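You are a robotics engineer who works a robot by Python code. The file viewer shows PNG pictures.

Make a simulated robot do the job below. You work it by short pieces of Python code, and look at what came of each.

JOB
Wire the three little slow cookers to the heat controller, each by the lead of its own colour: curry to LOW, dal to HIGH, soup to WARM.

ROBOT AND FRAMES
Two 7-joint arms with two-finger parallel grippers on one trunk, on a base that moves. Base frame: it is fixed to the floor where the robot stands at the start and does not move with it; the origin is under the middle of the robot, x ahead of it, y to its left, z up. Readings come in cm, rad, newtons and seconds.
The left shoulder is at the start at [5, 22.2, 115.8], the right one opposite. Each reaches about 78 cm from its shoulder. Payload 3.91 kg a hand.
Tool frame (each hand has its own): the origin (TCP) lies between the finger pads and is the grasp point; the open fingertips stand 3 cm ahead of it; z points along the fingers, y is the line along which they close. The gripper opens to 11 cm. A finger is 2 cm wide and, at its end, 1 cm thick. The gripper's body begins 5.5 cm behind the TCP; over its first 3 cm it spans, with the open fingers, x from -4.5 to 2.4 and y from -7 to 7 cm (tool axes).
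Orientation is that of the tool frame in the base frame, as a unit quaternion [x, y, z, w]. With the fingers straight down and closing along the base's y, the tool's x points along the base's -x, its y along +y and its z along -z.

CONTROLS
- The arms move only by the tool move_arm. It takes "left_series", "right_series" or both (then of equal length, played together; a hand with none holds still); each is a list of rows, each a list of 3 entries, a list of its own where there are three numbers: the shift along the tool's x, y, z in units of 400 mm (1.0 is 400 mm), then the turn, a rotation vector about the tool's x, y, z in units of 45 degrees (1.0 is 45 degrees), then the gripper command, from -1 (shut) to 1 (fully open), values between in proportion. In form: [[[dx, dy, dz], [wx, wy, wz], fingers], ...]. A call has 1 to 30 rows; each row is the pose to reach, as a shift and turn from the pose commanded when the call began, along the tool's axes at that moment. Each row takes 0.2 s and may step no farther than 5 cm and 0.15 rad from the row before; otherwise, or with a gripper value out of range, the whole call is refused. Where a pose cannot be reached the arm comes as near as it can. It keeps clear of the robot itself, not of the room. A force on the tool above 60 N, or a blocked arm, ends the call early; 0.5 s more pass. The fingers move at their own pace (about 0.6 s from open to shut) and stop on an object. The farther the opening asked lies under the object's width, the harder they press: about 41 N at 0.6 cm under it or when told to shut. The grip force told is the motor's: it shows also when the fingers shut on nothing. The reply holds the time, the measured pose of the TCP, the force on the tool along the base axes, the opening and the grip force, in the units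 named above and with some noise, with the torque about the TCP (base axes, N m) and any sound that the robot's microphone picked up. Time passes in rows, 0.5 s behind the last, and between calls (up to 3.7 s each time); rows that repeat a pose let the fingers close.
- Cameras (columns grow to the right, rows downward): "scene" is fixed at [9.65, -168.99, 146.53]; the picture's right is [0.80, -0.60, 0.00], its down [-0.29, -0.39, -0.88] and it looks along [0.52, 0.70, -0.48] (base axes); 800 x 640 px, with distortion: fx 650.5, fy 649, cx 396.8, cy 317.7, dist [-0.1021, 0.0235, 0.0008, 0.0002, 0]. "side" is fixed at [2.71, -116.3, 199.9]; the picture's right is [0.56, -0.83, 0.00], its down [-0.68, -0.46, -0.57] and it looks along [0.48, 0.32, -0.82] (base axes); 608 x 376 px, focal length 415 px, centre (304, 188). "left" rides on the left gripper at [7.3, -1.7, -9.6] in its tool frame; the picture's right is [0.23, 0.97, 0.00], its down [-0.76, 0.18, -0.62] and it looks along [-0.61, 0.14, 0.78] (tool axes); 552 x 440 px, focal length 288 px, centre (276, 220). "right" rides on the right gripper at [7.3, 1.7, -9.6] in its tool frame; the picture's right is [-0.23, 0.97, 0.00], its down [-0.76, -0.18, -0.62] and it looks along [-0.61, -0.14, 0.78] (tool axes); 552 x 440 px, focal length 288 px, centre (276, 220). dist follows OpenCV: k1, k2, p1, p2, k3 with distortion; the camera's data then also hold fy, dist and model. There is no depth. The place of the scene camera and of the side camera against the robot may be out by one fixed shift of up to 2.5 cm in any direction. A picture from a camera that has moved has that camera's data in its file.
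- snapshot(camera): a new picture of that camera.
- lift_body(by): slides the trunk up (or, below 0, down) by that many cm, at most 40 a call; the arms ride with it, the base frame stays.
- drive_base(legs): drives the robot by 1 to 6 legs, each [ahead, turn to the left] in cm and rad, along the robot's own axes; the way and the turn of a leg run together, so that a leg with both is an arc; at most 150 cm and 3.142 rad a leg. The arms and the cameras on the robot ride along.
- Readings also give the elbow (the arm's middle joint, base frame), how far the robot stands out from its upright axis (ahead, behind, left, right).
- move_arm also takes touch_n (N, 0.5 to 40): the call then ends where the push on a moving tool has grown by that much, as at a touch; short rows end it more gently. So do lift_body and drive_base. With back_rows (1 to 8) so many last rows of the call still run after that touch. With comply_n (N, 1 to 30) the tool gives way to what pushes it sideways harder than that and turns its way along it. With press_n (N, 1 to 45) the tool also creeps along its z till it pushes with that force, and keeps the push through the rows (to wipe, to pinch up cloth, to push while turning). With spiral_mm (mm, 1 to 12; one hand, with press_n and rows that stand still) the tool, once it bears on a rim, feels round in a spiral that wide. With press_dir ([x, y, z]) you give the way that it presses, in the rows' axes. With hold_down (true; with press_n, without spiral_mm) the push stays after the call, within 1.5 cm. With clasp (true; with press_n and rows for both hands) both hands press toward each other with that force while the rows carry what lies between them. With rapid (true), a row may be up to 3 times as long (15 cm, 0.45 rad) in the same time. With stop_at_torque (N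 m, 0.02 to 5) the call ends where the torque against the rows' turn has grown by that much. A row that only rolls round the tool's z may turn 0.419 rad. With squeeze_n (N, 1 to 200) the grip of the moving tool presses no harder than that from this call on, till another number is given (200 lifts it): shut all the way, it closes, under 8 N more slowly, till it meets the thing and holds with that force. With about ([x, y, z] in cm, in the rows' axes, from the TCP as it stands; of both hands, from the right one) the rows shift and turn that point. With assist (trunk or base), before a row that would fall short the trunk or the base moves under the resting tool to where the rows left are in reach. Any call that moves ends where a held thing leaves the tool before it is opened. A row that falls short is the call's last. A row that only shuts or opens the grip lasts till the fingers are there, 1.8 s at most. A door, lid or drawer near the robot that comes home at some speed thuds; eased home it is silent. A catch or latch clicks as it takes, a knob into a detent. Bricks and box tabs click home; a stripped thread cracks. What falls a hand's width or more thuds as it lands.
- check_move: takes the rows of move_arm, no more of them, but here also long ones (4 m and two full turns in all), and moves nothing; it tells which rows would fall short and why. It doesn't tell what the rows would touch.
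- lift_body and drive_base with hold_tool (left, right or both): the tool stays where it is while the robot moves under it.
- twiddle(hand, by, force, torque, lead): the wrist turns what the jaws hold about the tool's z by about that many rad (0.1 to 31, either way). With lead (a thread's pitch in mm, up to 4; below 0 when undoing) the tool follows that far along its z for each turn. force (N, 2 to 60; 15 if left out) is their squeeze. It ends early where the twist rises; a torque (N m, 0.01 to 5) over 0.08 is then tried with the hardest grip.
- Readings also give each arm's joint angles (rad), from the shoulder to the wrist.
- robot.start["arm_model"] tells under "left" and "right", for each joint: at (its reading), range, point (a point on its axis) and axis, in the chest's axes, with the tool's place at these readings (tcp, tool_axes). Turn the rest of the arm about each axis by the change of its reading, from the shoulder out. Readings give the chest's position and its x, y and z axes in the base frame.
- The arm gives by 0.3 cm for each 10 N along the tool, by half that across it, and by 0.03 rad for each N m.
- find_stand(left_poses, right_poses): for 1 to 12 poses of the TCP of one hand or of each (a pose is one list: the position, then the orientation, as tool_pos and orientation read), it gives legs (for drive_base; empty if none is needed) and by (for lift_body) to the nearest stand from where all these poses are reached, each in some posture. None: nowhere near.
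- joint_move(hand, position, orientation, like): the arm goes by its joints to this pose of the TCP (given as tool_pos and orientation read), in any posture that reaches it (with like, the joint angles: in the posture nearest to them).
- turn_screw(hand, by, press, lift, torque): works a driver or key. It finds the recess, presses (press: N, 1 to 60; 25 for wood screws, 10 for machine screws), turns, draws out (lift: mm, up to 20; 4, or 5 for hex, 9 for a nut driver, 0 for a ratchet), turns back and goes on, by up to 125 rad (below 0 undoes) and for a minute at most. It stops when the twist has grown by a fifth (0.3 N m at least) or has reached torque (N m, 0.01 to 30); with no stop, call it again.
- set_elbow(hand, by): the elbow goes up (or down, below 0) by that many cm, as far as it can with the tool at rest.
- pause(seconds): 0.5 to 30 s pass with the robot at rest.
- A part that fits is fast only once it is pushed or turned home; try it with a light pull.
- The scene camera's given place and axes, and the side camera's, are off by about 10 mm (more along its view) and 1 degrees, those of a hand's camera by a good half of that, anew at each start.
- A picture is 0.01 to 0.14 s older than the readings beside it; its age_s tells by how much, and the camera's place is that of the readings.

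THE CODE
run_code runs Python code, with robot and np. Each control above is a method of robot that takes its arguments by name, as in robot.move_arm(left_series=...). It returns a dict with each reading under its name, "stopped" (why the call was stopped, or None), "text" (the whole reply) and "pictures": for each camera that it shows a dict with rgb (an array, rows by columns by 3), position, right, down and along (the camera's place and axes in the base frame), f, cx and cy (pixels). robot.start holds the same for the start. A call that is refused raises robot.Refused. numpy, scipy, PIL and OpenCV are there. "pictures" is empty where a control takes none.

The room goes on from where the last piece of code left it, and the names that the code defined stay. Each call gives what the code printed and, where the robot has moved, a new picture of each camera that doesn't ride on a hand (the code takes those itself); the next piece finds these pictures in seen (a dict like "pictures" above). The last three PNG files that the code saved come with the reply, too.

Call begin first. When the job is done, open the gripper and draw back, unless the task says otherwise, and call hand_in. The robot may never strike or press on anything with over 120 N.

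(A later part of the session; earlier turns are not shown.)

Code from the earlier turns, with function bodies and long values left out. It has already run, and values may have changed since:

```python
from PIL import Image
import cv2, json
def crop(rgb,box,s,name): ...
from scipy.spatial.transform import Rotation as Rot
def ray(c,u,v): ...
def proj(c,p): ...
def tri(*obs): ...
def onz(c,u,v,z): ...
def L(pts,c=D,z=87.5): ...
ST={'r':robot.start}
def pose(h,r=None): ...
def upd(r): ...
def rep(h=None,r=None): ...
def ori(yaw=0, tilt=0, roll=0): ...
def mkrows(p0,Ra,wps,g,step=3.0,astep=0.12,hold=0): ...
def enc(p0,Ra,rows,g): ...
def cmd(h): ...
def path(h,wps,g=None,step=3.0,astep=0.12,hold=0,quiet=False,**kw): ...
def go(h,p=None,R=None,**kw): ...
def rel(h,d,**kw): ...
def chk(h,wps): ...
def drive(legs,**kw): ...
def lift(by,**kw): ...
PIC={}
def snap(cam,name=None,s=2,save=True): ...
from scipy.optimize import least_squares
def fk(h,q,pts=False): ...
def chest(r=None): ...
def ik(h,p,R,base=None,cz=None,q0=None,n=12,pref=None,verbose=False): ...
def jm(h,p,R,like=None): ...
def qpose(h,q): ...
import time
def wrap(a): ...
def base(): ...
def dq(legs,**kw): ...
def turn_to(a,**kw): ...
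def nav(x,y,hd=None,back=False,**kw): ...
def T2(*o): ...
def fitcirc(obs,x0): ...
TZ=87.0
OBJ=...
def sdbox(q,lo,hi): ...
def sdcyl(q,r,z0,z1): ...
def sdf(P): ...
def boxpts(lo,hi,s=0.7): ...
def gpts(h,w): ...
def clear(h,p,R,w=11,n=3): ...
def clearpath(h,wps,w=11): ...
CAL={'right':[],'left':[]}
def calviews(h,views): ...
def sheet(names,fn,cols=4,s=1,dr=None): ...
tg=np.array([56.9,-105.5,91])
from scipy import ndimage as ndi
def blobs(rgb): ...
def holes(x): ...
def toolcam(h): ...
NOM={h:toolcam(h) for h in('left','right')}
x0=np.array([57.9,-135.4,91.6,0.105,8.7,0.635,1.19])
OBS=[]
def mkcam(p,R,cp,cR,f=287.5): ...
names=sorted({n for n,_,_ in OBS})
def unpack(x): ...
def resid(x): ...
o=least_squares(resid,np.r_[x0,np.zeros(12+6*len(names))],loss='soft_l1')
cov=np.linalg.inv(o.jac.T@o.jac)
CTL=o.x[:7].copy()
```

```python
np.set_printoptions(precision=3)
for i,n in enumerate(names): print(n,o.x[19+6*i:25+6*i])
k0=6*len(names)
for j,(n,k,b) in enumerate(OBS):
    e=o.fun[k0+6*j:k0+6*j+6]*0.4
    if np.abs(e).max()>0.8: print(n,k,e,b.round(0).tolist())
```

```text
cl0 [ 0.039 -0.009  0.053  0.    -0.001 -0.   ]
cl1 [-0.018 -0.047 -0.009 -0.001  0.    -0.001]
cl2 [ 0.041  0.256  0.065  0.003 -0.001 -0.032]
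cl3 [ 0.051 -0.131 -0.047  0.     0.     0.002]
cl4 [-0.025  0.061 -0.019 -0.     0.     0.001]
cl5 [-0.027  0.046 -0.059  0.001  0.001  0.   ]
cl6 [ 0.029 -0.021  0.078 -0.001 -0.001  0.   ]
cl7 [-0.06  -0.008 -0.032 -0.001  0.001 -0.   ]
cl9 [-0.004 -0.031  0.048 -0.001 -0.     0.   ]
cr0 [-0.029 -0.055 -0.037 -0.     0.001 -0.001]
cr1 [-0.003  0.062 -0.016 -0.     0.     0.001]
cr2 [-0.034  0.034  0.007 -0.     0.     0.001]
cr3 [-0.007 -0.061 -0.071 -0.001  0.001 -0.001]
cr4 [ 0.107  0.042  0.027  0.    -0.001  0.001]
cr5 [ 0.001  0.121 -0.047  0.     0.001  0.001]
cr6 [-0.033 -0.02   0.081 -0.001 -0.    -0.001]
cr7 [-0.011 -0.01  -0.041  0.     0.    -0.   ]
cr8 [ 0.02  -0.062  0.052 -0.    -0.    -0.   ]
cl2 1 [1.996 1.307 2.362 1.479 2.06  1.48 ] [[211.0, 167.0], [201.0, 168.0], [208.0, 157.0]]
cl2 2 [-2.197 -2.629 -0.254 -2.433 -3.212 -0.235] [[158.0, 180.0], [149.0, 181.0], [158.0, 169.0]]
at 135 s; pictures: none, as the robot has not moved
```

```python
OBS=[t for t in OBS if not (t[0]=='cl2' and t[1]==2)]
o=least_squares(resid,np.r_[x0,np.zeros(12+6*len(names))],loss='soft_l1')
print(o.x[:7],'\nleft',o.x[7:13],'\nright',o.x[13:19]);print('rms',np.sqrt((o.fun[6*len(names):-12]**2).mean())*0.4)
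print(o.x[19:].reshape(-1,6).std(0))
HE=unpack(o.x);CTL=o.x[:7].copy();print(holes(CTL))
I=Rot.identity()
ims=[]
for h,n in (('right','cr7'),('left','cl7')):
    c=mkcam(np.zeros(3),I,*HE[h]);c0=mkcam(np.zeros(3),I,*NOM[h])
    pts=[[x,y,3] for x in(1,-1) for y in(5.5,-5.5)]+[[1,6.5,3],[1,-6.5,3]]
    print(h,(proj(c,pts)*2).round(0).tolist(),(proj(c0,pts)*2).round(0).tolist())
    im=cv2.resize(np.array(PIC['r2' if h=='right' else 'cl11']['rgb'],np.uint8),None,fx=4,fy=4,interpolation=cv2.INTER_CUBIC)
    for q in proj(c,pts): cv2.circle(im,tuple((q*4).round().astype(int).tolist()),3,(0,255,0),-1)
    for q in proj(c0,pts): cv2.circle(im,tuple((q*4).round().astype(int).tolist()),3,(255,0,0),-1)
    ims.append(im[480:1000,480:1720])
Image.fromarray(np.vstack(ims)).save('a.png')
```

```text
[  57.52  -135.108   92.375    0.118    8.467    0.633    1.186] 
left [ 1.309  0.513 -0.707 -0.004 -0.012  0.003] 
right [ 0.151  0.259 -0.324  0.006  0.007 -0.007]
rms 0.048003868327121314
[0.037 0.054 0.047 0.001 0.001 0.001]
[[[  56.448 -126.071   92.375]
  [  56.597 -127.328   92.375]
  [  56.523 -126.699   91.19 ]]

 [[  57.446 -134.479   92.375]
  [  57.595 -135.736   92.375]
  [  57.52  -135.108   91.19 ]]

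 [[  58.443 -142.887   92.375]
  [  58.592 -144.144   92.375]
  [  58.518 -143.516   91.19 ]]]
right [[765.0, 282.0], [334.0, 370.0], [765.0, 355.0], [366.0, 430.0], [809.0, 273.0], [299.0, 377.0]] [[785.0, 274.0], [341.0, 368.0], [784.0, 349.0], [373.0, 429.0], [831.0, 264.0], [305.0, 376.0]]
left [[733.0, 387.0], [324.0, 305.0], [705.0, 442.0], [326.0, 371.0], [766.0, 393.0], [283.0, 297.0]] [[771.0, 367.0], [328.0, 272.0], [738.0, 428.0], [329.0, 348.0], [807.0, 375.0], [283.0, 263.0]]
at 135 s; pictures: a.png
```

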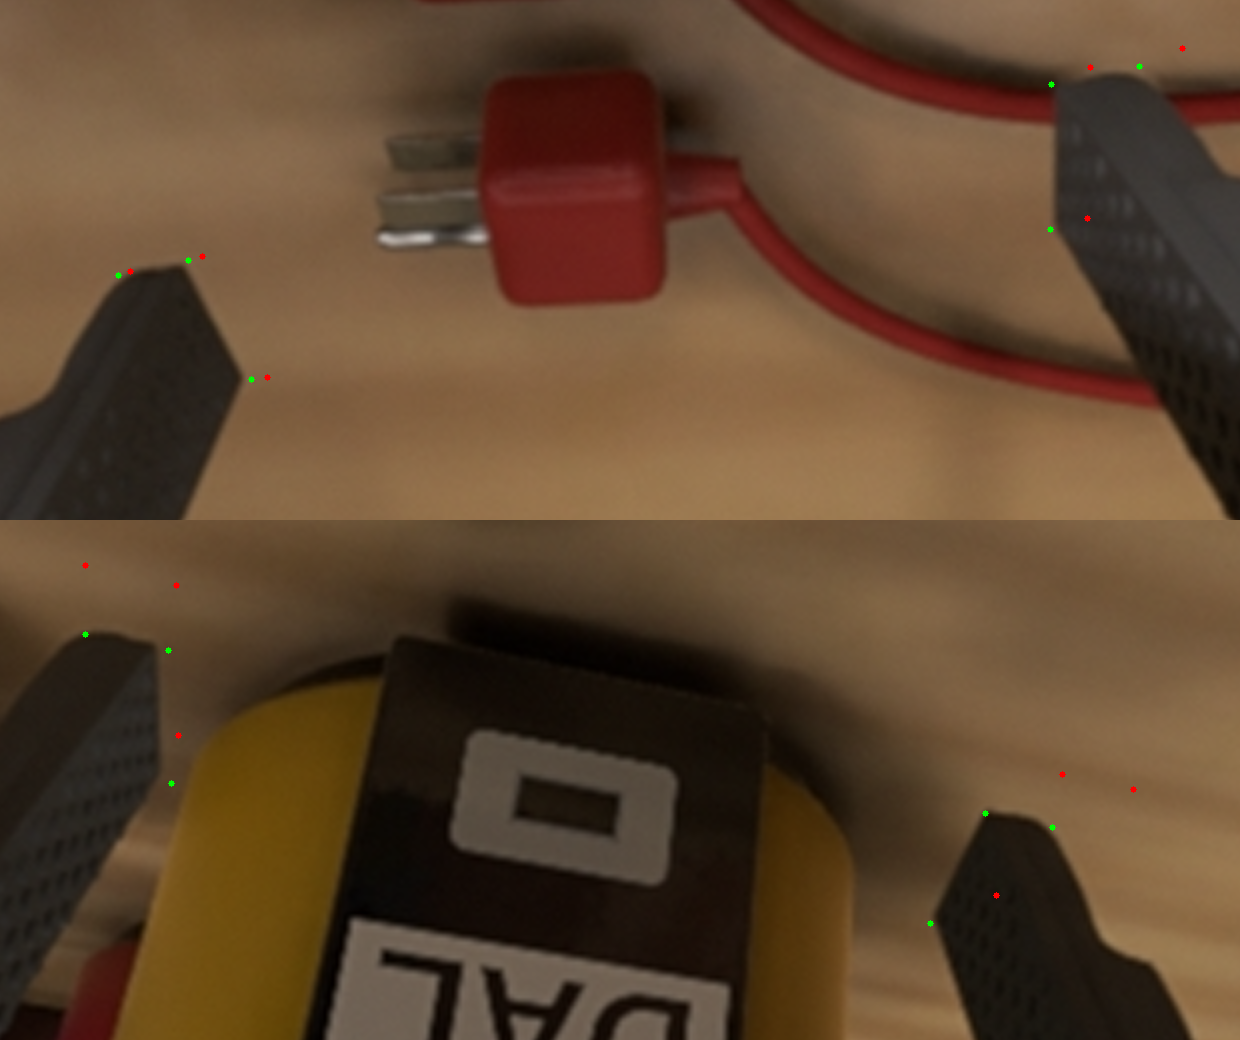

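```python
FT={'right':np.array([(769,284),(331,374),(768,351),(361,429)])/2,'left':np.array([(734,386),(318.5,304),(707.5,440),(320,369)])/2}
def resid2(x):
    he=unpack(x);r=list(resid(x[:-2]))
    for h in FT:
        pts=[[a*x[-2],y,x[-1]] for a in(1,-1) for y in(5.5,-5.5)]
        r+=list(((proj(mkcam(np.zeros(3),I,*he[h]),pts)-FT[h])/0.7).ravel())
    return np.r_[r,(x[-2]-1)/0.1,(x[-1]-3)/0.05]
o2=least_squares(resid2,np.r_[o.x,1,3],loss='soft_l1')
print(o2.x[:7],'\nleft',o2.x[7:13],'\nright',o2.x[13:19],o2.x[-2:],o2.fun[-18:-2]*0.7)
print(o2.x[19:-2].reshape(-1,6).std(0))
HE=unpack(o2.x);CTL=o2.x[:7].copy();print(holes(CTL))
def fixcam(c,h):
    c.update(mkcam(*c['tool'],*HE[h]));c['hand']=h
for n,c in PIC.items():
    if 'tool' in c: fixcam(c,'left' if n.startswith('cl') else 'right')
def snap(cam,name=None,s=2,save=True,n=3):
    ims=[];ps=[];qs=[]
    for i in range(n if cam in('left','right') else 1):
        r=robot.snapshot(camera=cam);upd(r);c=r['pictures'][cam];ims.append(np.asarray(c['rgb'],float))
        if cam in('left','right'): p,R=pose(cam);ps.append(p);qs.append(R.as_quat())
    c['rgb']=np.mean(ims,0).round().astype(np.uint8)
    if ps: c['tool']=(np.mean(ps,0),Rot.from_quat(qs).mean());c['ps']=np.array(ps);fixcam(c,cam)
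    if name:
        PIC[name]=c
        if save: crop(c['rgb'],(0,0,c['rgb'].shape[1],c['rgb'].shape[0] if not ps else 330),s,name+'.png')
    return c
np.set_printoptions(precision=2)
print('dal lid',fitcirc({'s2':[(838,0),(800,65),(775,130),(766,200),(775,265),(920,343),(1000,333)],'s4':[(1000,148),(900,165),(800,210),(735,270),(700,335),(693,400),(710,455),(760,488)],'s5':[(697,533),(730,485),(790,440)],'s6':[(622,512),(650,485),(720,455),(800,440)]},[67,-106,100,8]))
print('curry lid',fitcirc({'s2':[(591,545),(625,490),(690,450),(770,437),(820,445)],'s4':[(368,575),(385,525),(450,485),(540,477),(610,500),(645,535)],'s5':[(340,470),(420,465),(510,480),(565,512),(585,545)],'s6':[(345,478),(420,475),(490,490),(525,515)]},[87,-115,100,8]))
print('dal yellow top',fitcirc({'s2':[(790,0),(755,80),(738,170),(745,240)],'s4':[(950,115),(850,145),(770,195),(705,270),(676,350)],'s6':[(612,480),(660,447),(730,420),(795,405)]},[67,-106,99,8.5]))
print('ctl TLB',T2(('s1',1095,140),('s2',570,190),('s4',573,184),('s5',796,269),('s6',757,343)))
print('ctl TRB',T2(('s1',405,358),('s2',35,388),('s3',370,572)))
print('curry panel tl',T2(('s1',1037,362),('s2',653,388),('s4',531,404),('s5',561,408),('s6',520,413)))
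print('curry panel tr',T2(('s4',652,458),('s5',622,488),('s6',562,464)))
print('curry panel bl',T2(('s1',942,272),('s2',631,298),('s4',533,324),('s5',549,280),('s6',497,253)))
print('curry in',T2(('s1',1043,284),('s2',703,312),('s4',587,368),('s6',531,337)))
print('soup in',T2(('s1',576,371),('s4',104,192)))
print('dal handle',T2(('s2',672,218),('s4',635,267),('s6',700,393)))
c=snap('left',n=5);print(c['ps'])
```

```text
[  57.584 -135.076   92.371    0.115    8.413    0.629    1.178] 
left [ 1.124  0.627 -0.537 -0.001 -0.016  0.004] 
right [ 0.05   0.285 -0.135  0.005  0.005 -0.005] [0.936 2.976] [-0.524 -0.328 -0.031 -0.451 -0.264  0.716  0.219  0.188  0.027  0.607  0.038  0.392  0.18  -0.186  0.445 -0.468]
[0.035 0.066 0.057 0.001 0.001 0.001]
[[[  56.546 -126.094   92.371]
  [  56.69  -127.343   92.371]
  [  56.618 -126.719   91.193]]

 [[  57.512 -134.451   92.371]
  [  57.656 -135.7     92.371]
  [  57.584 -135.076   91.193]]

 [[  58.478 -142.809   92.371]
  [  58.622 -144.058   92.371]
  [  58.55  -143.433   91.193]]]
dal lid (array([  66.78, -106.14,  100.04,    7.99]), np.float64(0.30288645778154777))
curry lid (array([  86.23, -115.51,  100.24,    8.07]), np.float64(0.27291458564546467))
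dal yellow top (array([  66.57, -106.21,   98.61,    8.46]), np.float64(0.23789412968298151))
ctl TLB (array([  65.84, -120.72,   98.22]), array([0.13, 0.12, 0.07, 0.08, 0.08]))
ctl TRB (array([  68.99, -147.14,   98.12]), array([0.03, 0.06, 0.09]))
curry panel tl (array([  76.27, -118.56,   97.45]), array([0.3 , 0.06, 0.22, 0.06, 0.14]))
curry panel tr (array([  76.87, -111.26,   97.57]), array([0.04, 0.11, 0.12]))
curry panel bl (array([  76.52, -118.47,   88.25]), array([0.15, 0.13, 0.13, 0.15, 0.14]))
curry in (array([  76.56, -114.82,   91.27]), array([0.13, 0.03, 0.01, 0.1 ]))
soup in (array([  76.23, -140.49,   91.64]), array([0.03, 0.03]))
dal handle (array([  68.01, -116.98,   97.84]), array([0.21, 0.09, 0.28]))
[[  50.35 -104.56   96.32]
 [  50.35 -104.56   96.32]
 [  50.35 -104.56   96.32]
 [  50.35 -104.56   96.32]
 [  50.35 -104.56   96.32]]
at 135 s; pictures: none, as the robot has not moved
```

```python
def resid3(x):
    he=unpack(x);r=list(resid(x[:-3]))
    for h in FT:
        pts=[[a*x[-2],y*x[-3],x[-1]] for a in(1,-1) for y in(1,-1)]
        r+=list(((proj(mkcam(np.zeros(3),I,*he[h]),pts)-FT[h])/0.5).ravel())
    return np.r_[r,(x[-2]-1)/0.1,(x[-1]-3)/0.05,(x[-3]-5.5)/0.1,(x[4]-8.5)/0.02]
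o3=least_squares(resid3,np.r_[o.x,5.55,1,3],loss='soft_l1')
np.set_printoptions(precision=3)
print(o3.x[:7],'\nleft',o3.x[7:13],'\nright',o3.x[13:19],o3.x[-3:],o3.fun[-20:-4]*0.5)
np.set_printoptions(precision=2)
HE=unpack(o3.x);CTL=o3.x[:7].copy()
for n,c in PIC.items():
    if 'tool' in c: fixcam(c,c['hand'])
def snap(cam,name=None,s=2,save=True):
    r=robot.snapshot(camera=cam);upd(r);c=r['pictures'][cam]
    if cam in('left','right'): c['tool']=pose(cam);fixcam(c,cam)
    if name:
        PIC[name]=c
        if save: crop(c['rgb'],(0,0,c['rgb'].shape[1],c['rgb'].shape[0] if 'tool' not in c else 330),s,name+'.png')
    return c
path('left',[([45,-100,104],ori(0,20)),([42,-92,116],ori(0,0))],quiet=True)
go('right',[40,-148,116],ori(0,0),quiet=True)
dq([[-8,0]])
q=np.array(ST['r']['left_joint angles']);print(q)
p,R=pose('left');s=ik('left',p,R,verbose=True,n=6)
```

```text
[  57.529 -135.092   92.378    0.117    8.491    0.634    1.189] 
left [ 1.29   0.573 -0.779 -0.002 -0.013  0.004] 
right [ 0.198  0.297 -0.364  0.005  0.006 -0.006] [5.616 0.953 2.996] [-0.124 -0.257 -0.048 -0.494  0.062  0.74   0.156  0.129 -0.052  0.67  -0.197  0.256  0.084 -0.205  0.163 -0.634]
[ 1.69  1.15 -1.32  2.   -1.37  1.87 -2.25]
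   0.0073 [ 2.03  1.15 -1.73  2.    1.85 -1.73  0.86] elbow [ 14.3  -71.43 129.7 ]
   0.0087 [ 2.03  1.15 -1.73  2.   -1.29  1.73 -2.28] elbow [ 14.3  -71.44 129.73]
at 140 s; pictures: scene, side
```

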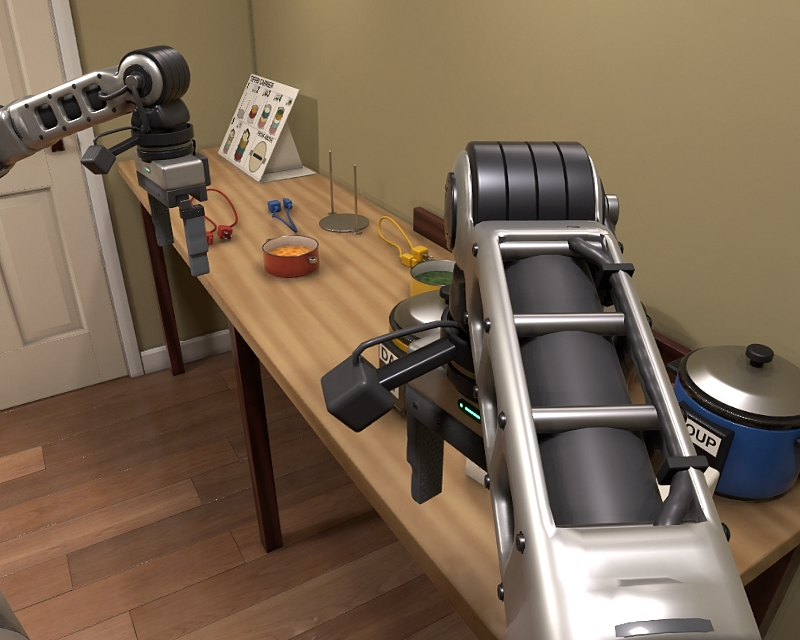

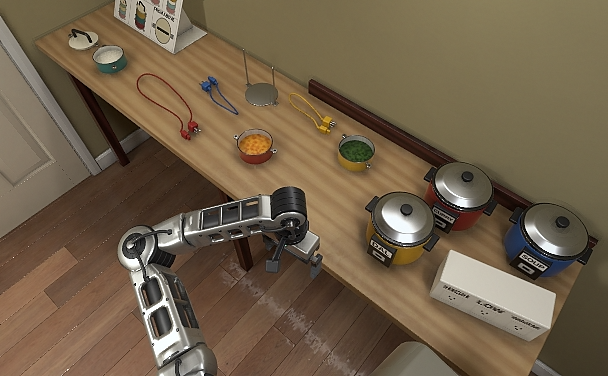

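```python
nav(0,-28,0)
q1=np.array([1.75,1.1,-1.6,1.3,-1.3,0.0,-2.0]);q2=np.array([1.75,1.1,-1.6,1.3,1.7,0.0,1.0]);q3=np.array([1.9,1.1,-1.7,1.8,1.8,-1.7,0.8])
for q in (q1,q2,q3): print(qpose('left',q)[0])
p,R,_=qpose('left',q3)
try: jm('left',p,R,like=q3)
except robot.Refused as e: print(e)
```

```text
base [ -0.79 -27.92   0.04]
[ 64.62  14.91 133.76]
[ 64.62  14.92 133.77]
[ 40.2    4.07 113.7 ]
left p [ 40.32   3.99 113.72] x [-0.99 -0.12  0.04] z [-0.03 -0.03 -1.  ] F [0.3, -0.6, 0.5] T [0.0, -0.01, 0.04] w 11.01 g 0.2
  t 158.3 stopped None base [-0.79, -27.92, 0.035] chest [-0.76, -27.64, 123.4]
[1.868, 1.094, -1.644, 1.785, 1.794, -1.731, 0.798] [17.19, 20.56, 127.92]
at 158 s; pictures: scene, side
```

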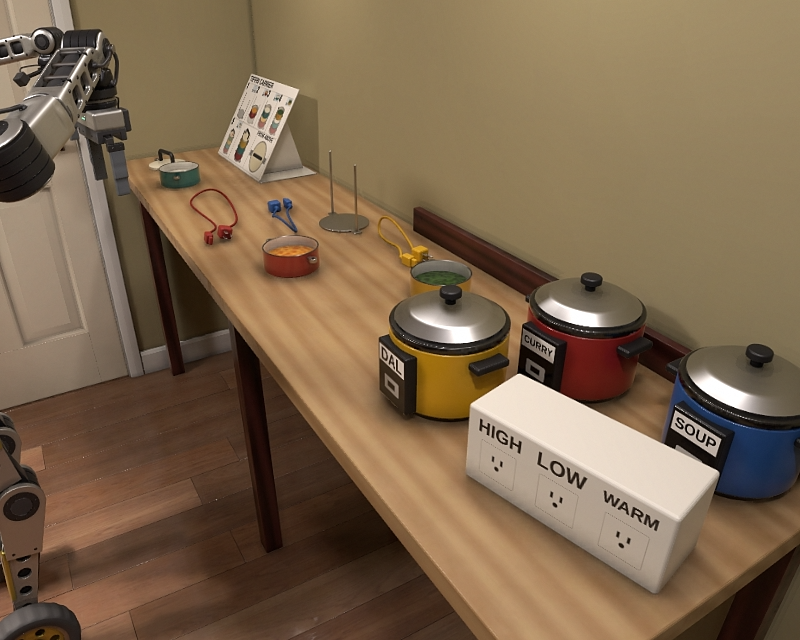

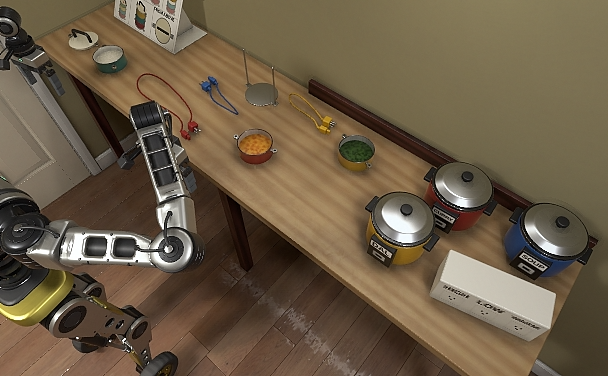

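```python
print('gnd tip',T2(('r2',429,359),('r3',436,163)))
print('up blade tip',T2(('r2',430,345),('r3',480,196)))
print('low blade tip',T2(('r2',435,316),('r3',491,159)))
def zoom(n,box,s,fn=None,dr=None):
    c=PIC[n];x0,y0,x1,y1=box
    im=np.array(Image.fromarray(np.array(c['rgb'],np.uint8)).crop(box).resize(((x1-x0)*s,(y1-y0)*s),Image.BICUBIC))
    im=(255*(im/255.)**0.7).astype(np.uint8)
    if dr:
        for segs,col in dr:
            for a,b in segs:
                q=(proj(c,[a,b])-[x0,y0])*s-0.5
                cv2.line(im,tuple((q[0]*16).round().astype(int).tolist()),tuple((q[1]*16).round().astype(int).tolist()),col,1,cv2.LINE_AA,4)
    if fn: Image.fromarray(im).save(fn)
    return im
zoom('r2',(185,65,315,205),8,'a.png');zoom('r3',(200,45,345,175),8,'b.png')
```

```text
gnd tip (array([ 66.14, -29.05,  88.53]), array([0.01, 0.01]))
up blade tip (array([ 65.24, -28.54,  89.38]), array([0.01, 0.01]))
low blade tip (array([ 64.91, -28.47,  88.08]), array([0.02, 0.02]))
at 158 s; pictures: a.png, b.png
```

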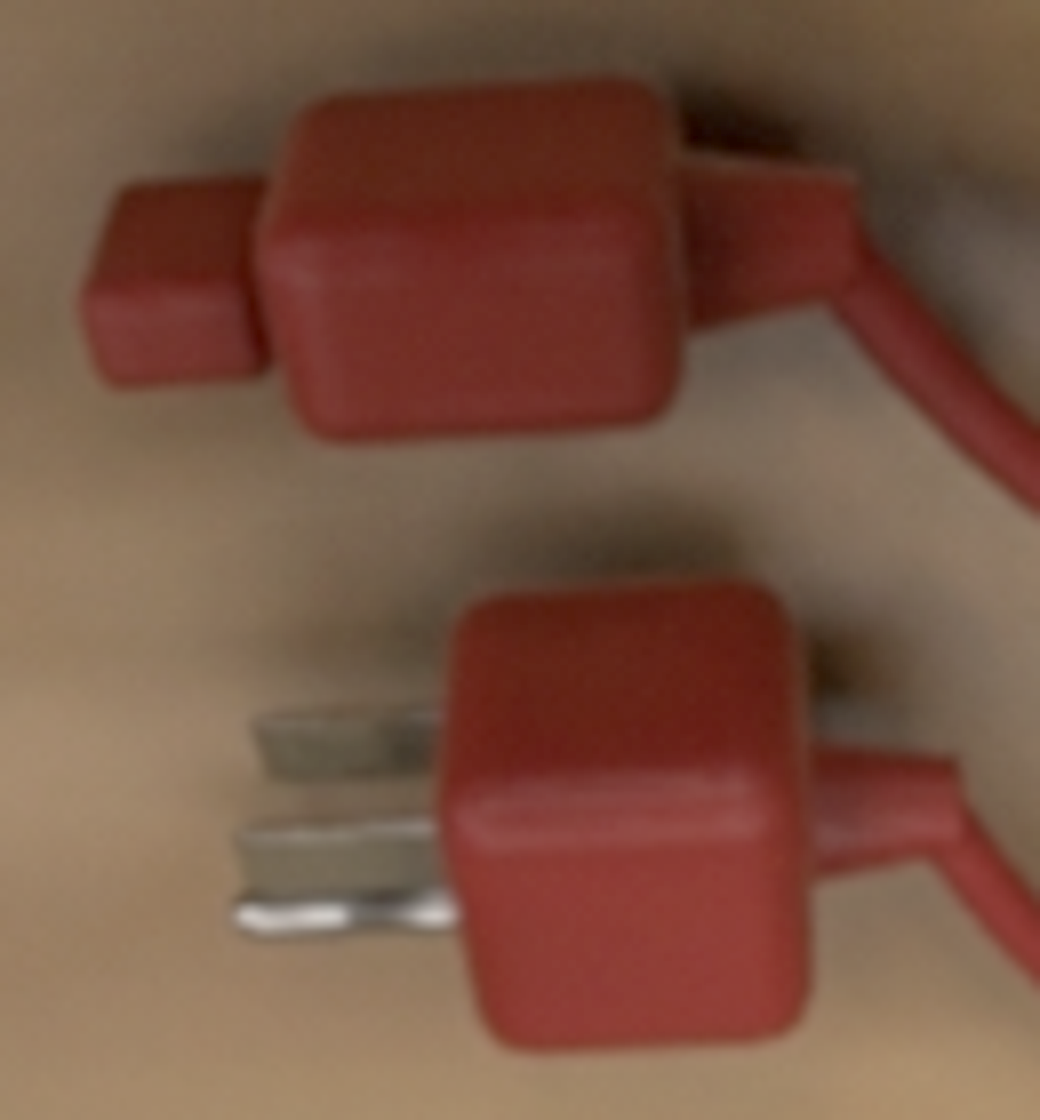

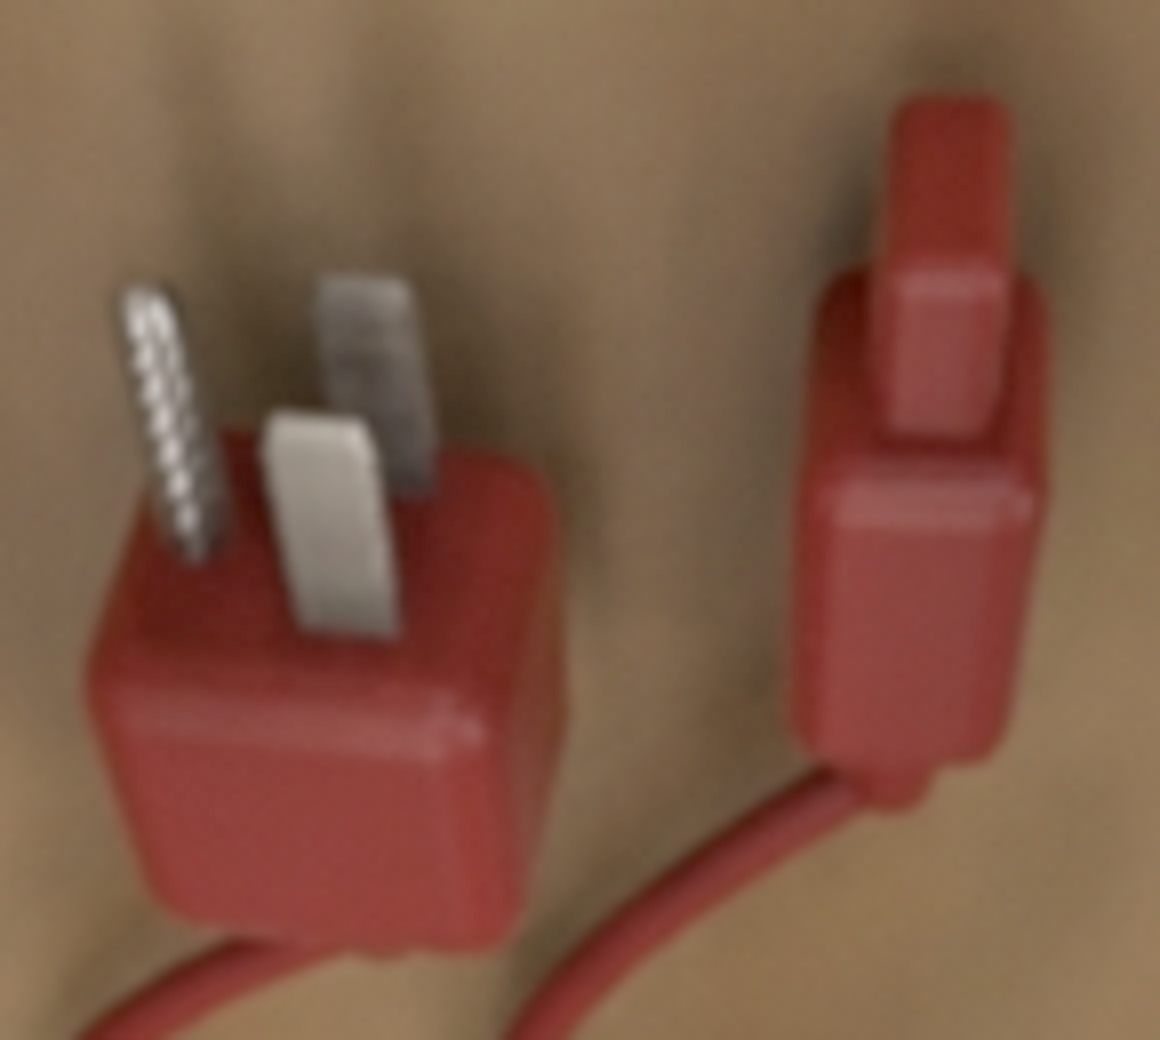

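```python
def score(rgb,col):
    f=np.asarray(rgb,float)+4;r,g,b=f[...,0],f[...,1],f[...,2]
    if col=='red': return (r-g)/(r+g)-0.32
    if col=='blue': return (b-r)/(b+r)-0.05
    if col=='yellow': return (g-b)/(g+b)-0.42
def contour(c,col,box,thr=0):
    x0,y0,x1,y1=box;s=4
    sub=cv2.resize(np.asarray(c['rgb'],np.float32)[y0:y1,x0:x1],None,fx=s,fy=s,interpolation=cv2.INTER_CUBIC)
    m=(score(cv2.GaussianBlur(sub,(0,0),1.5),col)>thr).astype(np.uint8)
    cs,_=cv2.findContours(m,cv2.RETR_LIST,cv2.CHAIN_APPROX_NONE)
    P=np.vstack([k[:,0] for k in cs if len(k)>60]).astype(float)
    P=P[(P[:,0]>0)&(P[:,1]>0)&(P[:,0]<m.shape[1]-1)&(P[:,1]<m.shape[0]-1)][::4]
    return (P+0.5)/s+[x0,y0]
DIM={'m':dict(L=2.7,W=2.7,H=2.6,r=0.3,rl=1.2,r1=0.42,r2=0.3),'s':dict(L=2.8,W=2.2,H=1.5,r=0.3,rl=1.2,r1=0.5,r2=0.38,nl=1.2,nw=1.6,nh=0.7)}
def rbox(q,c,h,r):
    d=np.abs(q-c)-(np.array(h)-r);return np.linalg.norm(np.maximum(d,0),axis=-1)+np.minimum(d.max(-1),0)-r
def plugsd(q,d):
    s=rbox(q,[-d['L']/2,0,0],[d['L']/2,d['W']/2,d['H']/2],d['r'])
    if 'nl' in d: s=np.minimum(s,rbox(q,[d['nl']/2-0.1,0,0],[d['nl']/2+0.1,d['nw']/2,d['nh']/2],0.1))
    t=-q[...,0]-d['L'];rr=np.linalg.norm(q[...,1:],axis=-1)-(d['r1']+(d['r2']-d['r1'])*np.clip(t/d['rl'],0,1));ax=np.maximum(-t-0.3,t-d['rl'])
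    return np.minimum(s,np.hypot(np.maximum(rr,0),np.maximum(ax,0))+np.minimum(np.maximum(rr,ax),0))
def rays(c,P):
    d=c['along']+((P[:,:1]-c['cx'])/c['f'])*c['right']+((P[:,1:]-c['cy'])/c['f'])*c['down'];return d/np.linalg.norm(d,axis=1,keepdims=True)
TS=np.arange(-3.6,3.6,0.06)
def silres(c,P,p,R,d):
    M=R.as_matrix();o=(c['position']-p)@M;dd=rays(c,P)@M;t0=(np.array([-d['L']/2,0,0])-o)@dd.T
    return plugsd(o+dd[:,None]*(t0[:,None]+TS)[...,None],d).min(1)
def PR(yaw,pitch=0,roll=0): return Rot.from_euler('ZYX',[yaw,pitch,roll],degrees=True)
def wire(p,R,k):
    d=DIM[k];S=[]
    def box(lo,hi):
        V=np.array([[x,y,z] for x in(lo[0],hi[0]) for y in(lo[1],hi[1]) for z in(lo[2],hi[2])])
        for i in range(8):
            for b in(1,2,4):
                if not i&b: S.append((V[i],V[i|b]))
    box([-d['L'],-d['W']/2,-d['H']/2],[0,d['W']/2,d['H']/2])
    if k=='s': box([0,-d['nw']/2,-d['nh']/2],[d['nl'],d['nw']/2,d['nh']/2])
    else:
        for y in(.635,-.635): box([0,y-.075,BZ-.31],[1.6,y+.075,BZ+.31])
        S.append((np.array([0,0,BZ-1.19]),np.array([2.0,0,BZ-1.19])))
    S.append((np.array([-d['L'],0,0]),np.array([-d['L']-d['rl'],0,0])))
    return [(p+R.apply(a),p+R.apply(b)) for a,b in S]
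BZ=0.4
def fitplug(k,views,col,p0,R0_,free=(),gates=(0.7,0.35,0.2,0.12),prior=None,thr=0):
    d=dict(DIM[k]);p=np.array(p0,float);R=R0_
    Ps=[]
    for n in views:
        c=PIC[n];q=proj(c,p+R.apply([-1.3,0,0]));rad=4.2*c['f']/np.linalg.norm(p-c['position'])
        Ps.append(contour(c,col,(int(max(0,q[0]-rad)),int(max(0,q[1]-rad)),int(min(552,q[0]+rad)),int(min(440,q[1]+rad))),thr))
    x=np.r_[np.zeros(6),[d[f] for f in free]]
    def un(x):
        dd=dict(d);dd.update(zip(free,x[6:]));return p+x[:3],R*Rot.from_rotvec(x[3:6]),dd
    for g in gates:
        sel=[P[np.abs(silres(PIC[n],P,*un(x)))<g] for n,P in zip(views,Ps)]
        def res(x):
            u=un(x);r=[silres(PIC[n],P,*u)/0.03 for n,P in zip(views,sel)]+[x[:3]/1.0,x[3:6]/0.3,(x[6:]-[d[f] for f in free])/0.3]
            if prior: r.append(prior(*u[:2]))
            return np.concatenate(r)
        o=least_squares(res,x,loss='cauchy',diff_step=None,x_scale=0.1,max_nfev=25);x=o.x
    p,R,d=un(x);e=np.concatenate([silres(PIC[n],P,p,R,d) for n,P in zip(views,sel)])
    print(k,'p',p,'ypr',R.as_euler('ZYX',degrees=True).round(1),{f:round(float(d[f]),2) for f in free},'n',[len(s) for s in sel],'rms',e.std().round(3))
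    return p,R,d
def show(views,plugs,fn='a.png',rad=60,s=6,extra=[]):
    ims=[]
    for n in views:
        c=PIC[n];q=proj(c,np.mean([p+R.apply([-0.8,0,0]) for p,R,k in plugs],0)).round().astype(int);q=np.clip(q,rad,[552-rad,440-rad])
        ims.append(zoom(n,(q[0]-rad,q[1]-rad,q[0]+rad,q[1]+rad),s,dr=[(wire(p,R,k),(0,255,0)) for p,R,k in plugs]+extra))
    Image.fromarray(np.hstack(ims)).save(fn)
t=time.time()
pm,Rm,dm=fitplug('m',['r2','r3','r1'],'red',[65.6,-26.9,88.6],PR(-95,0,104),free=('L','W','H','r','rl','r1','r2'))
ps,Rs,ds=fitplug('s',['r2','r3','r1'],'red',[61.3,-26.9,88.4],PR(-95,0,90),free=('L','W','H','r','rl','r1','r2','nl','nw','nh'))
print(time.time()-t)
DIM['m']=dm;DIM['s']=ds
show(['r2','r3'],[(pm,Rm,'m'),(ps,Rs,'s')],rad=72,s=6)
```

```text
m p [ 65.75 -26.95  88.62] ypr [-99.7  -0.5  74.7] {'L': 2.72, 'W': 2.67, 'H': 2.84, 'r': 0.37, 'rl': 1.24, 'r1': 0.5, 'r2': 0.39} n [208, 161, 60] rms 0.036
s p [ 61.49 -27.01  88.17] ypr [-98.9   0.3  77.3] {'L': 2.75, 'W': 2.36, 'H': 1.63, 'r': 0.41, 'rl': 1.31, 'r1': 0.55, 'r2': 0.36, 'nl': 1.29, 'nw': 1.53, 'nh': 0.75} n [233, 197, 89] rms 0.036
50.66280722618103
at 158 s; pictures: a.png
```

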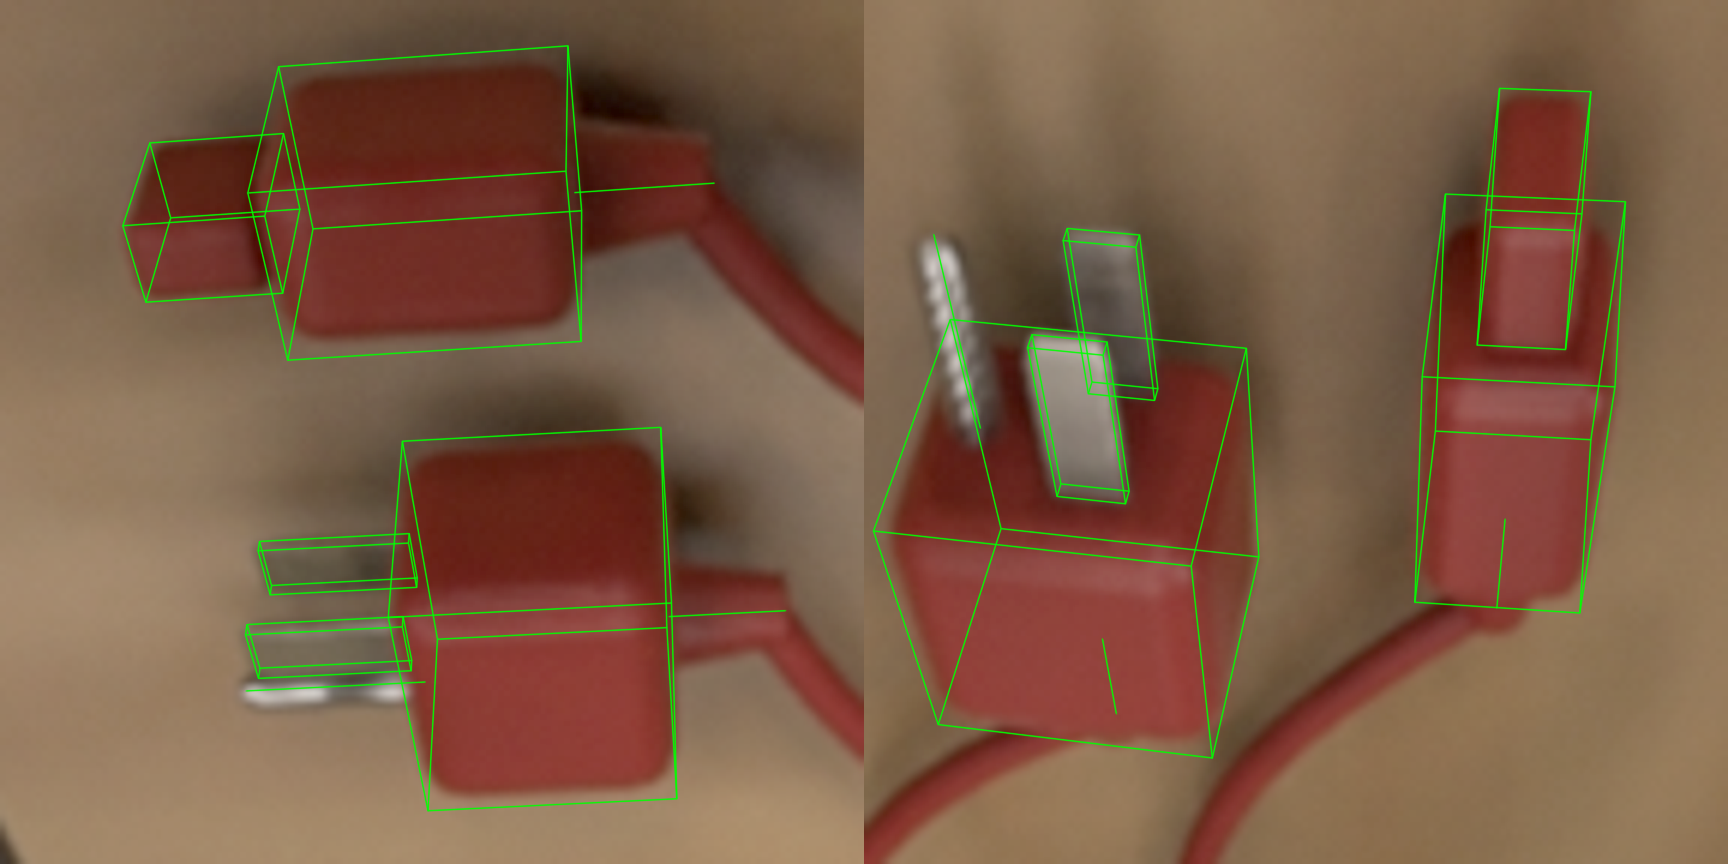

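```python
DIM['m']=dict(L=2.62,W=2.6,H=2.72,r=0.33,rl=1.22,r1=0.47,r2=0.36);DIM['s']=dict(L=2.65,W=2.25,H=1.53,r=0.35,rl=1.25,r1=0.52,r2=0.36,nl=1.22,nw=1.46,nh=0.7)
go('right',[42,-42,108],ori(0,0),g=-0.5,quiet=True)
go('left',[42,-24,112],ori(-90,55),quiet=True);snap('left','g1',save=False);g1=pose('right')
go('right',None,ori(90,0),quiet=True);snap('left','g2',save=False);g2=pose('right')
go('right',[42,-46,108],ori(-90,0),quiet=True);snap('left','g3',save=False);g3=pose('right')
def boxw(p,R,lo,hi):
    V=np.array([[x,y,z] for x in(lo[0],hi[0]) for y in(lo[1],hi[1]) for z in(lo[2],hi[2])]);V=R.apply(V)+p
    return [(V[i],V[i|b]) for i in range(8) for b in(1,2,4) if not i&b]
w=ST['r']['right_width']
def gw(g): return [(boxw(*g,[-4.5,-7,-8.5],[2.4,7,-5.5])+boxw(*g,[6,-0.5,-13],[10.6,3.9,-8])+boxw(*g,[-1,w/2,-5.5],[1,w/2+1,3]),(0,255,0))]
for n,g in (('g1',g1),('g2',g2),('g3',g3)): zoom(n,(100,0,450,330),3,n+'.png',gw(g))
rep()
```

```text
left p [ 41.92 -23.74 112.03] x [-0.    0.57 -0.82] z [ 0.01 -0.82 -0.57] F [-0.3, -0.5, 0.0] T [0.0, -0.01, -0.01] w 11.01 g 0.1
right p [ 41.85 -46.04 107.99] x [ 0.  1. -0.] z [ 0. -0. -1.] F [-0.1, 0.7, -0.4] T [0.04, 0.0, 0.01] w 2.73 g 0.0
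  t 172.7 stopped None base [-0.79, -27.92, 0.035] chest [-0.88, -27.7, 124.34]
   ["right joints allow a turn about the tool's z of: [0.349, -5.585]"]
at 173 s; pictures: scene, side, g1.png, g2.png, g3.png
```

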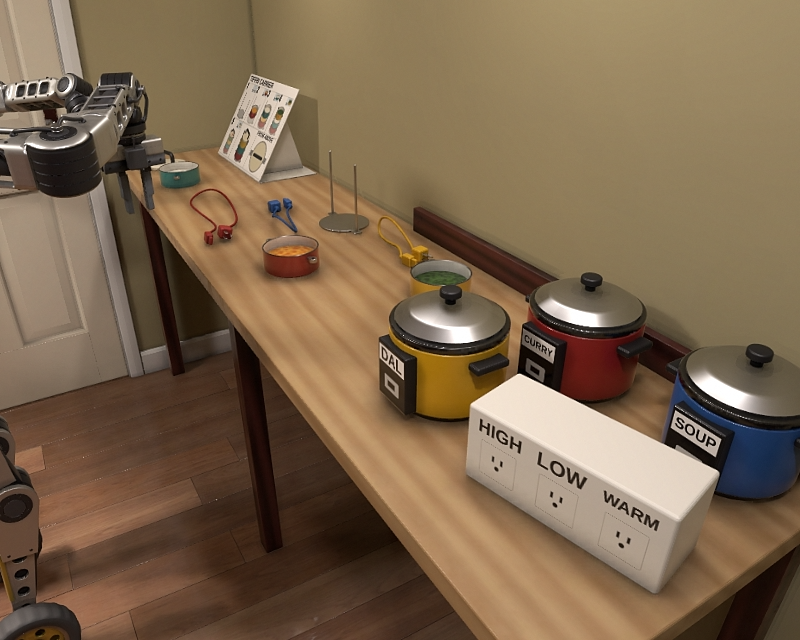

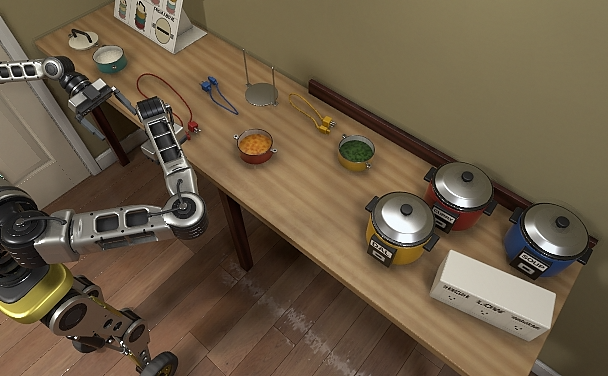

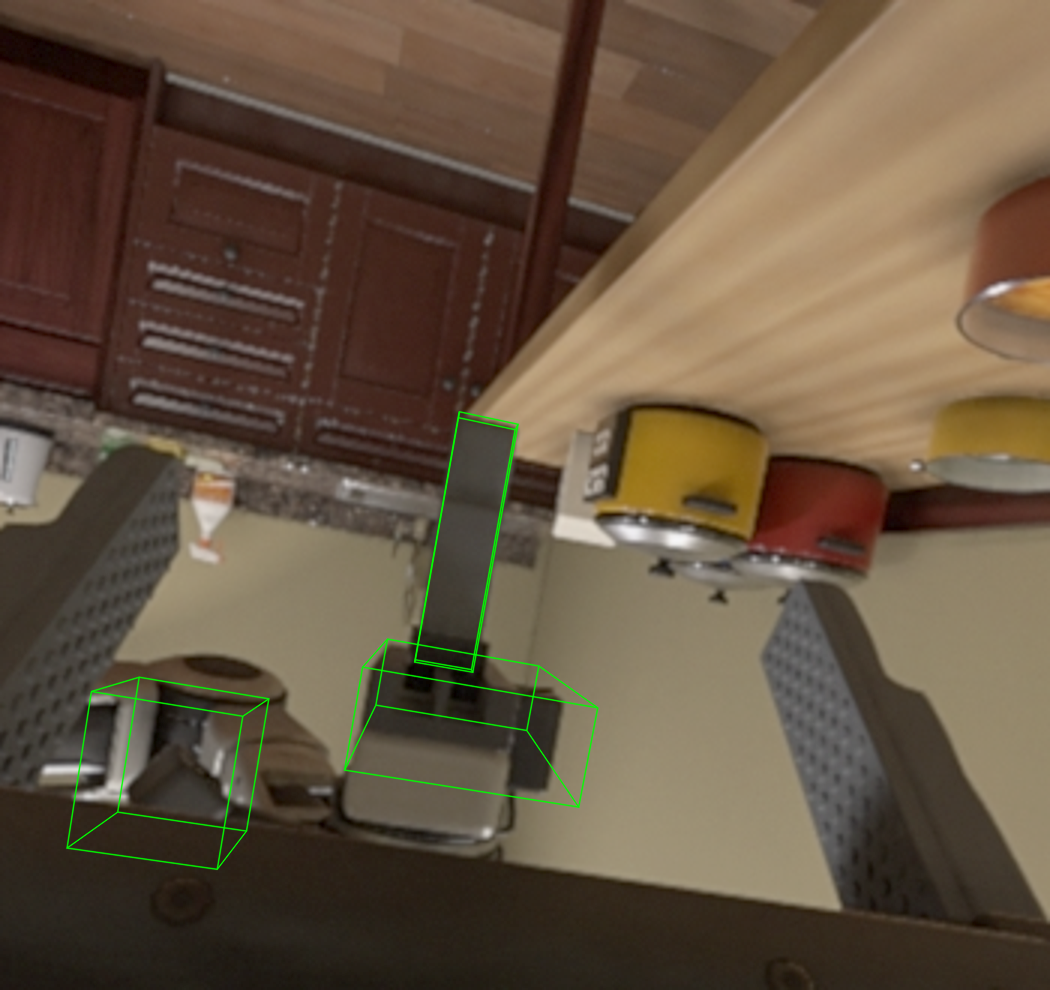

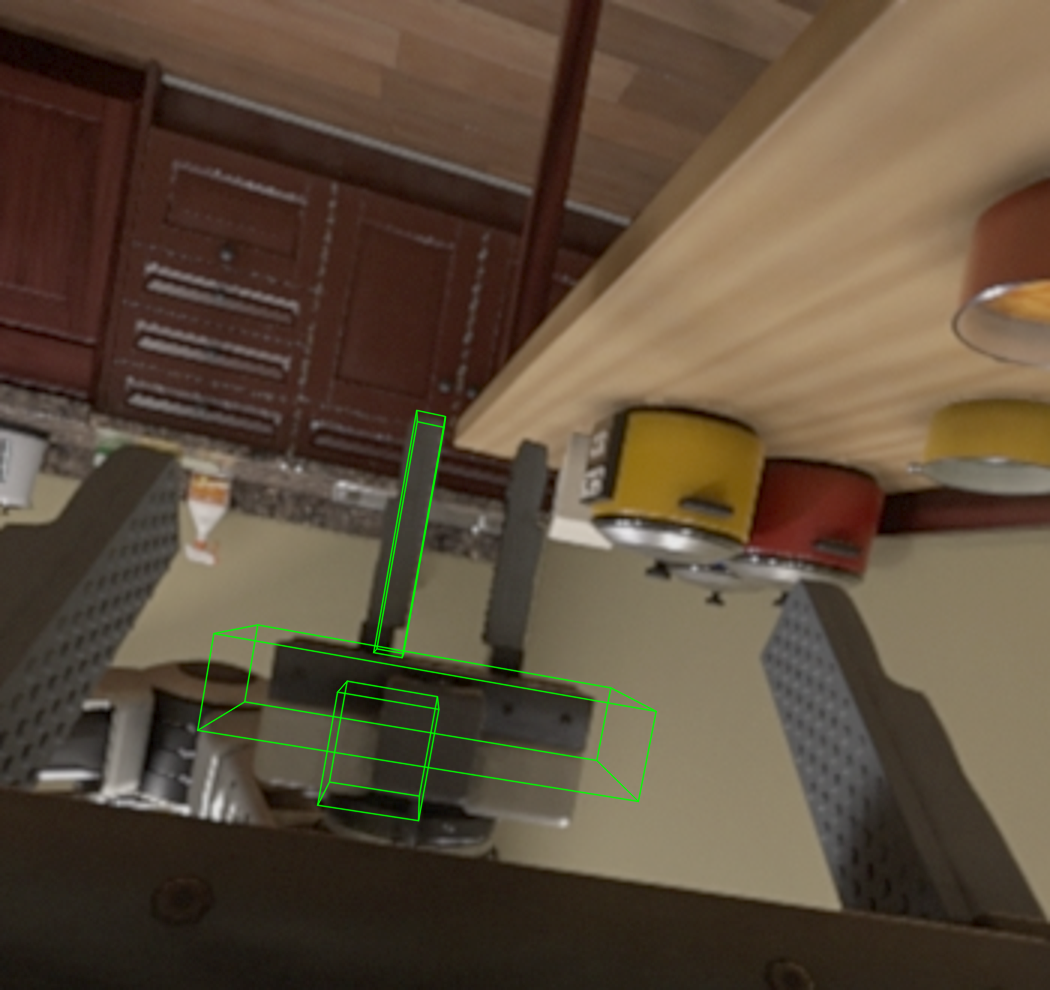

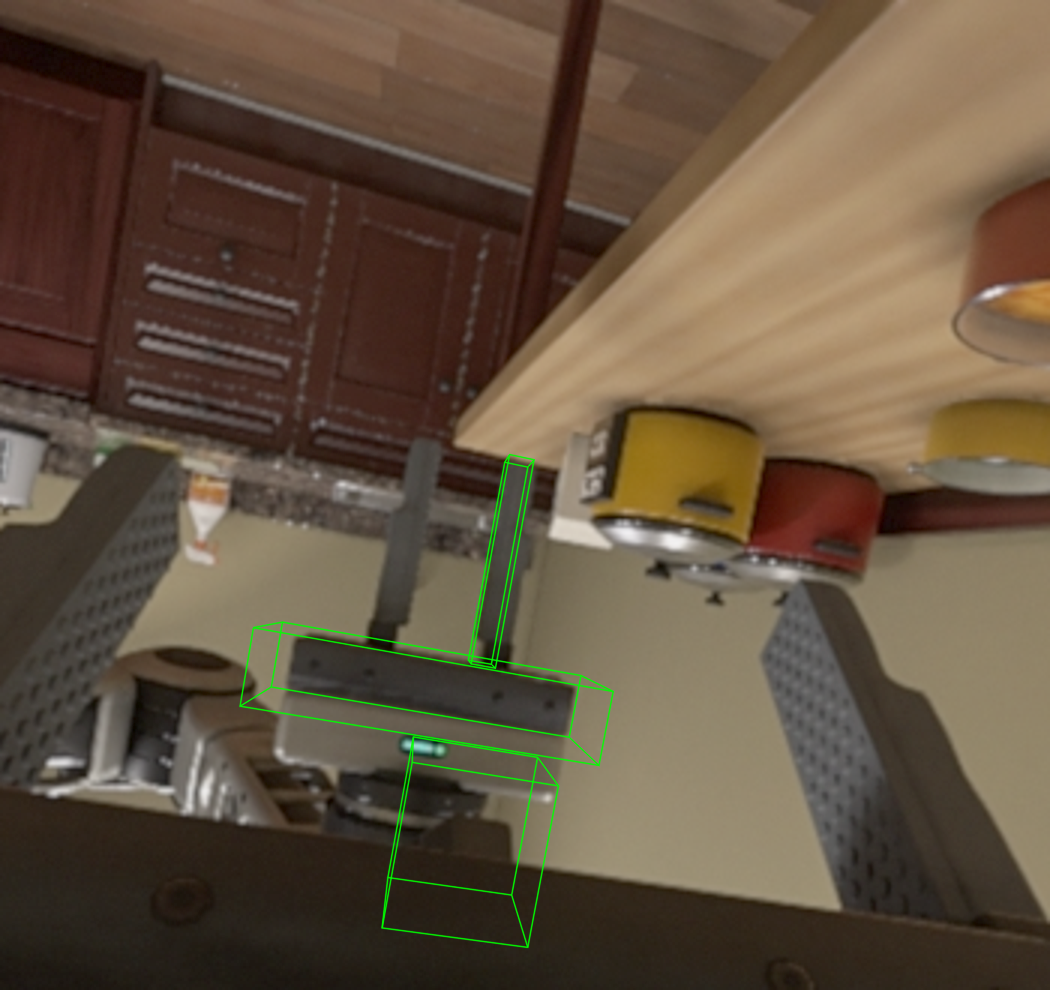

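```python
def gpts(h,w):
    s=1 if h=='right' else -1
    Rc=HE[h][1];cc=np.array([8.35,s*1.85,-10.9]) if h=='right' else np.array([8.9,-1.6,-11.2])
    return {'fing':np.vstack([boxpts([-1,w/2,0.6],[1,w/2+1,3],.5),boxpts([-1,-w/2-1,0.6],[1,-w/2,3],.5),boxpts([-1,w/2,-5.5],[1,w/2+1.45,0.4]),boxpts([-1,-w/2-1.45,-5.5],[1,-w/2,0.4])]),
       'body':np.vstack([boxpts([-2.4,-5.6,-10.8],[2.4,5.6,-5.7],0.8),boxpts([-4.5,-1.8,-9.6],[-2.4,1.8,-5.7],0.8)]),
       'wrist':np.array([[r*np.cos(a),r*np.sin(a),z] for z,r in((-11,3.5),(-13,3.8),(-15,4.2),(-17,5),(-19,5.3),(-22,5.3)) for a in np.arange(0,6.28,0.35)]),
       'cam':Rc.apply(boxpts([-1.9,-1.9,-1.9],[1.9,1.9,1.9],0.8))+cc}
OBJ={'ctl':dict(c=np.array([62.4,-134.5]),yaw=6.7),'dal':dict(c=np.array([66.6,-106.3]),yaw=-6.0),'curry':dict(c=np.array([86.4,-115.7]),yaw=-4.5),'soup':dict(c=np.array([86.2,-141.4]),yaw=-5.0)}
go('right',[36,-52,114],ori(0,0),g=1,quiet=True)
go('left',[40,-8,114],ori(-45,0),quiet=True)
nav(19,base()[1],0)
def gpose(p,R,k,tilt,roll,ax=None,depth=0.6,flip=False):
    # grasp of a plug at (p,R): finger centre line crosses the plug axis at ax, tips reach depth beyond it
    Rg=R*ori(0,tilt,roll)
    if flip: Rg=Rg*Rot.from_euler('z',np.pi)
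    if ax is None: ax=-DIM[k]['L']/2
    return p+R.apply([ax,0,0])-Rg.apply([0,0,3-depth]),Rg
def wd(w): return w/5.5-1
pg,Rg=gpose(pm,Rm,'m',0,-90,depth=0.4)
print(pg,Rg.as_matrix(),clear('left',pg,Rg,3.7))
path('left',[(pg-Rg.apply([0,0,12]),Rg),(pg-Rg.apply([0,0,4]),Rg)],g=wd(3.7),hold=2)
snap('left','l1')
show(['l1'],[(pm,Rm,'m'),(ps,Rs,'s')],rad=90,s=5)
```

```text
base [ 19.02 -27.42   0.  ]
[ 66.65 -25.75  91.11] [[ 0.17  0.95 -0.26]
 [ 0.99 -0.16  0.04]
 [-0.01 -0.26 -0.96]] [(0.46, 'fing', 'table'), (8.12, 'body', 'table'), (12.2, 'cam', 'table')]
left p [ 67.73 -25.95  95.39] x [ 0.16  0.99 -0.  ] z [-0.26  0.04 -0.97] F [-0.5, 0.6, -0.1] T [0.03, -0.01, -0.02] w 3.76 g 0.1
  t 185.7 stopped None base [19.07, -27.42, 0.001] chest [18.75, -27.74, 123.73]
   ["left joints allow a turn about the tool's z of: [2.094, -3.84]"]
at 186 s; pictures: scene, side, l1.png, a.png
```

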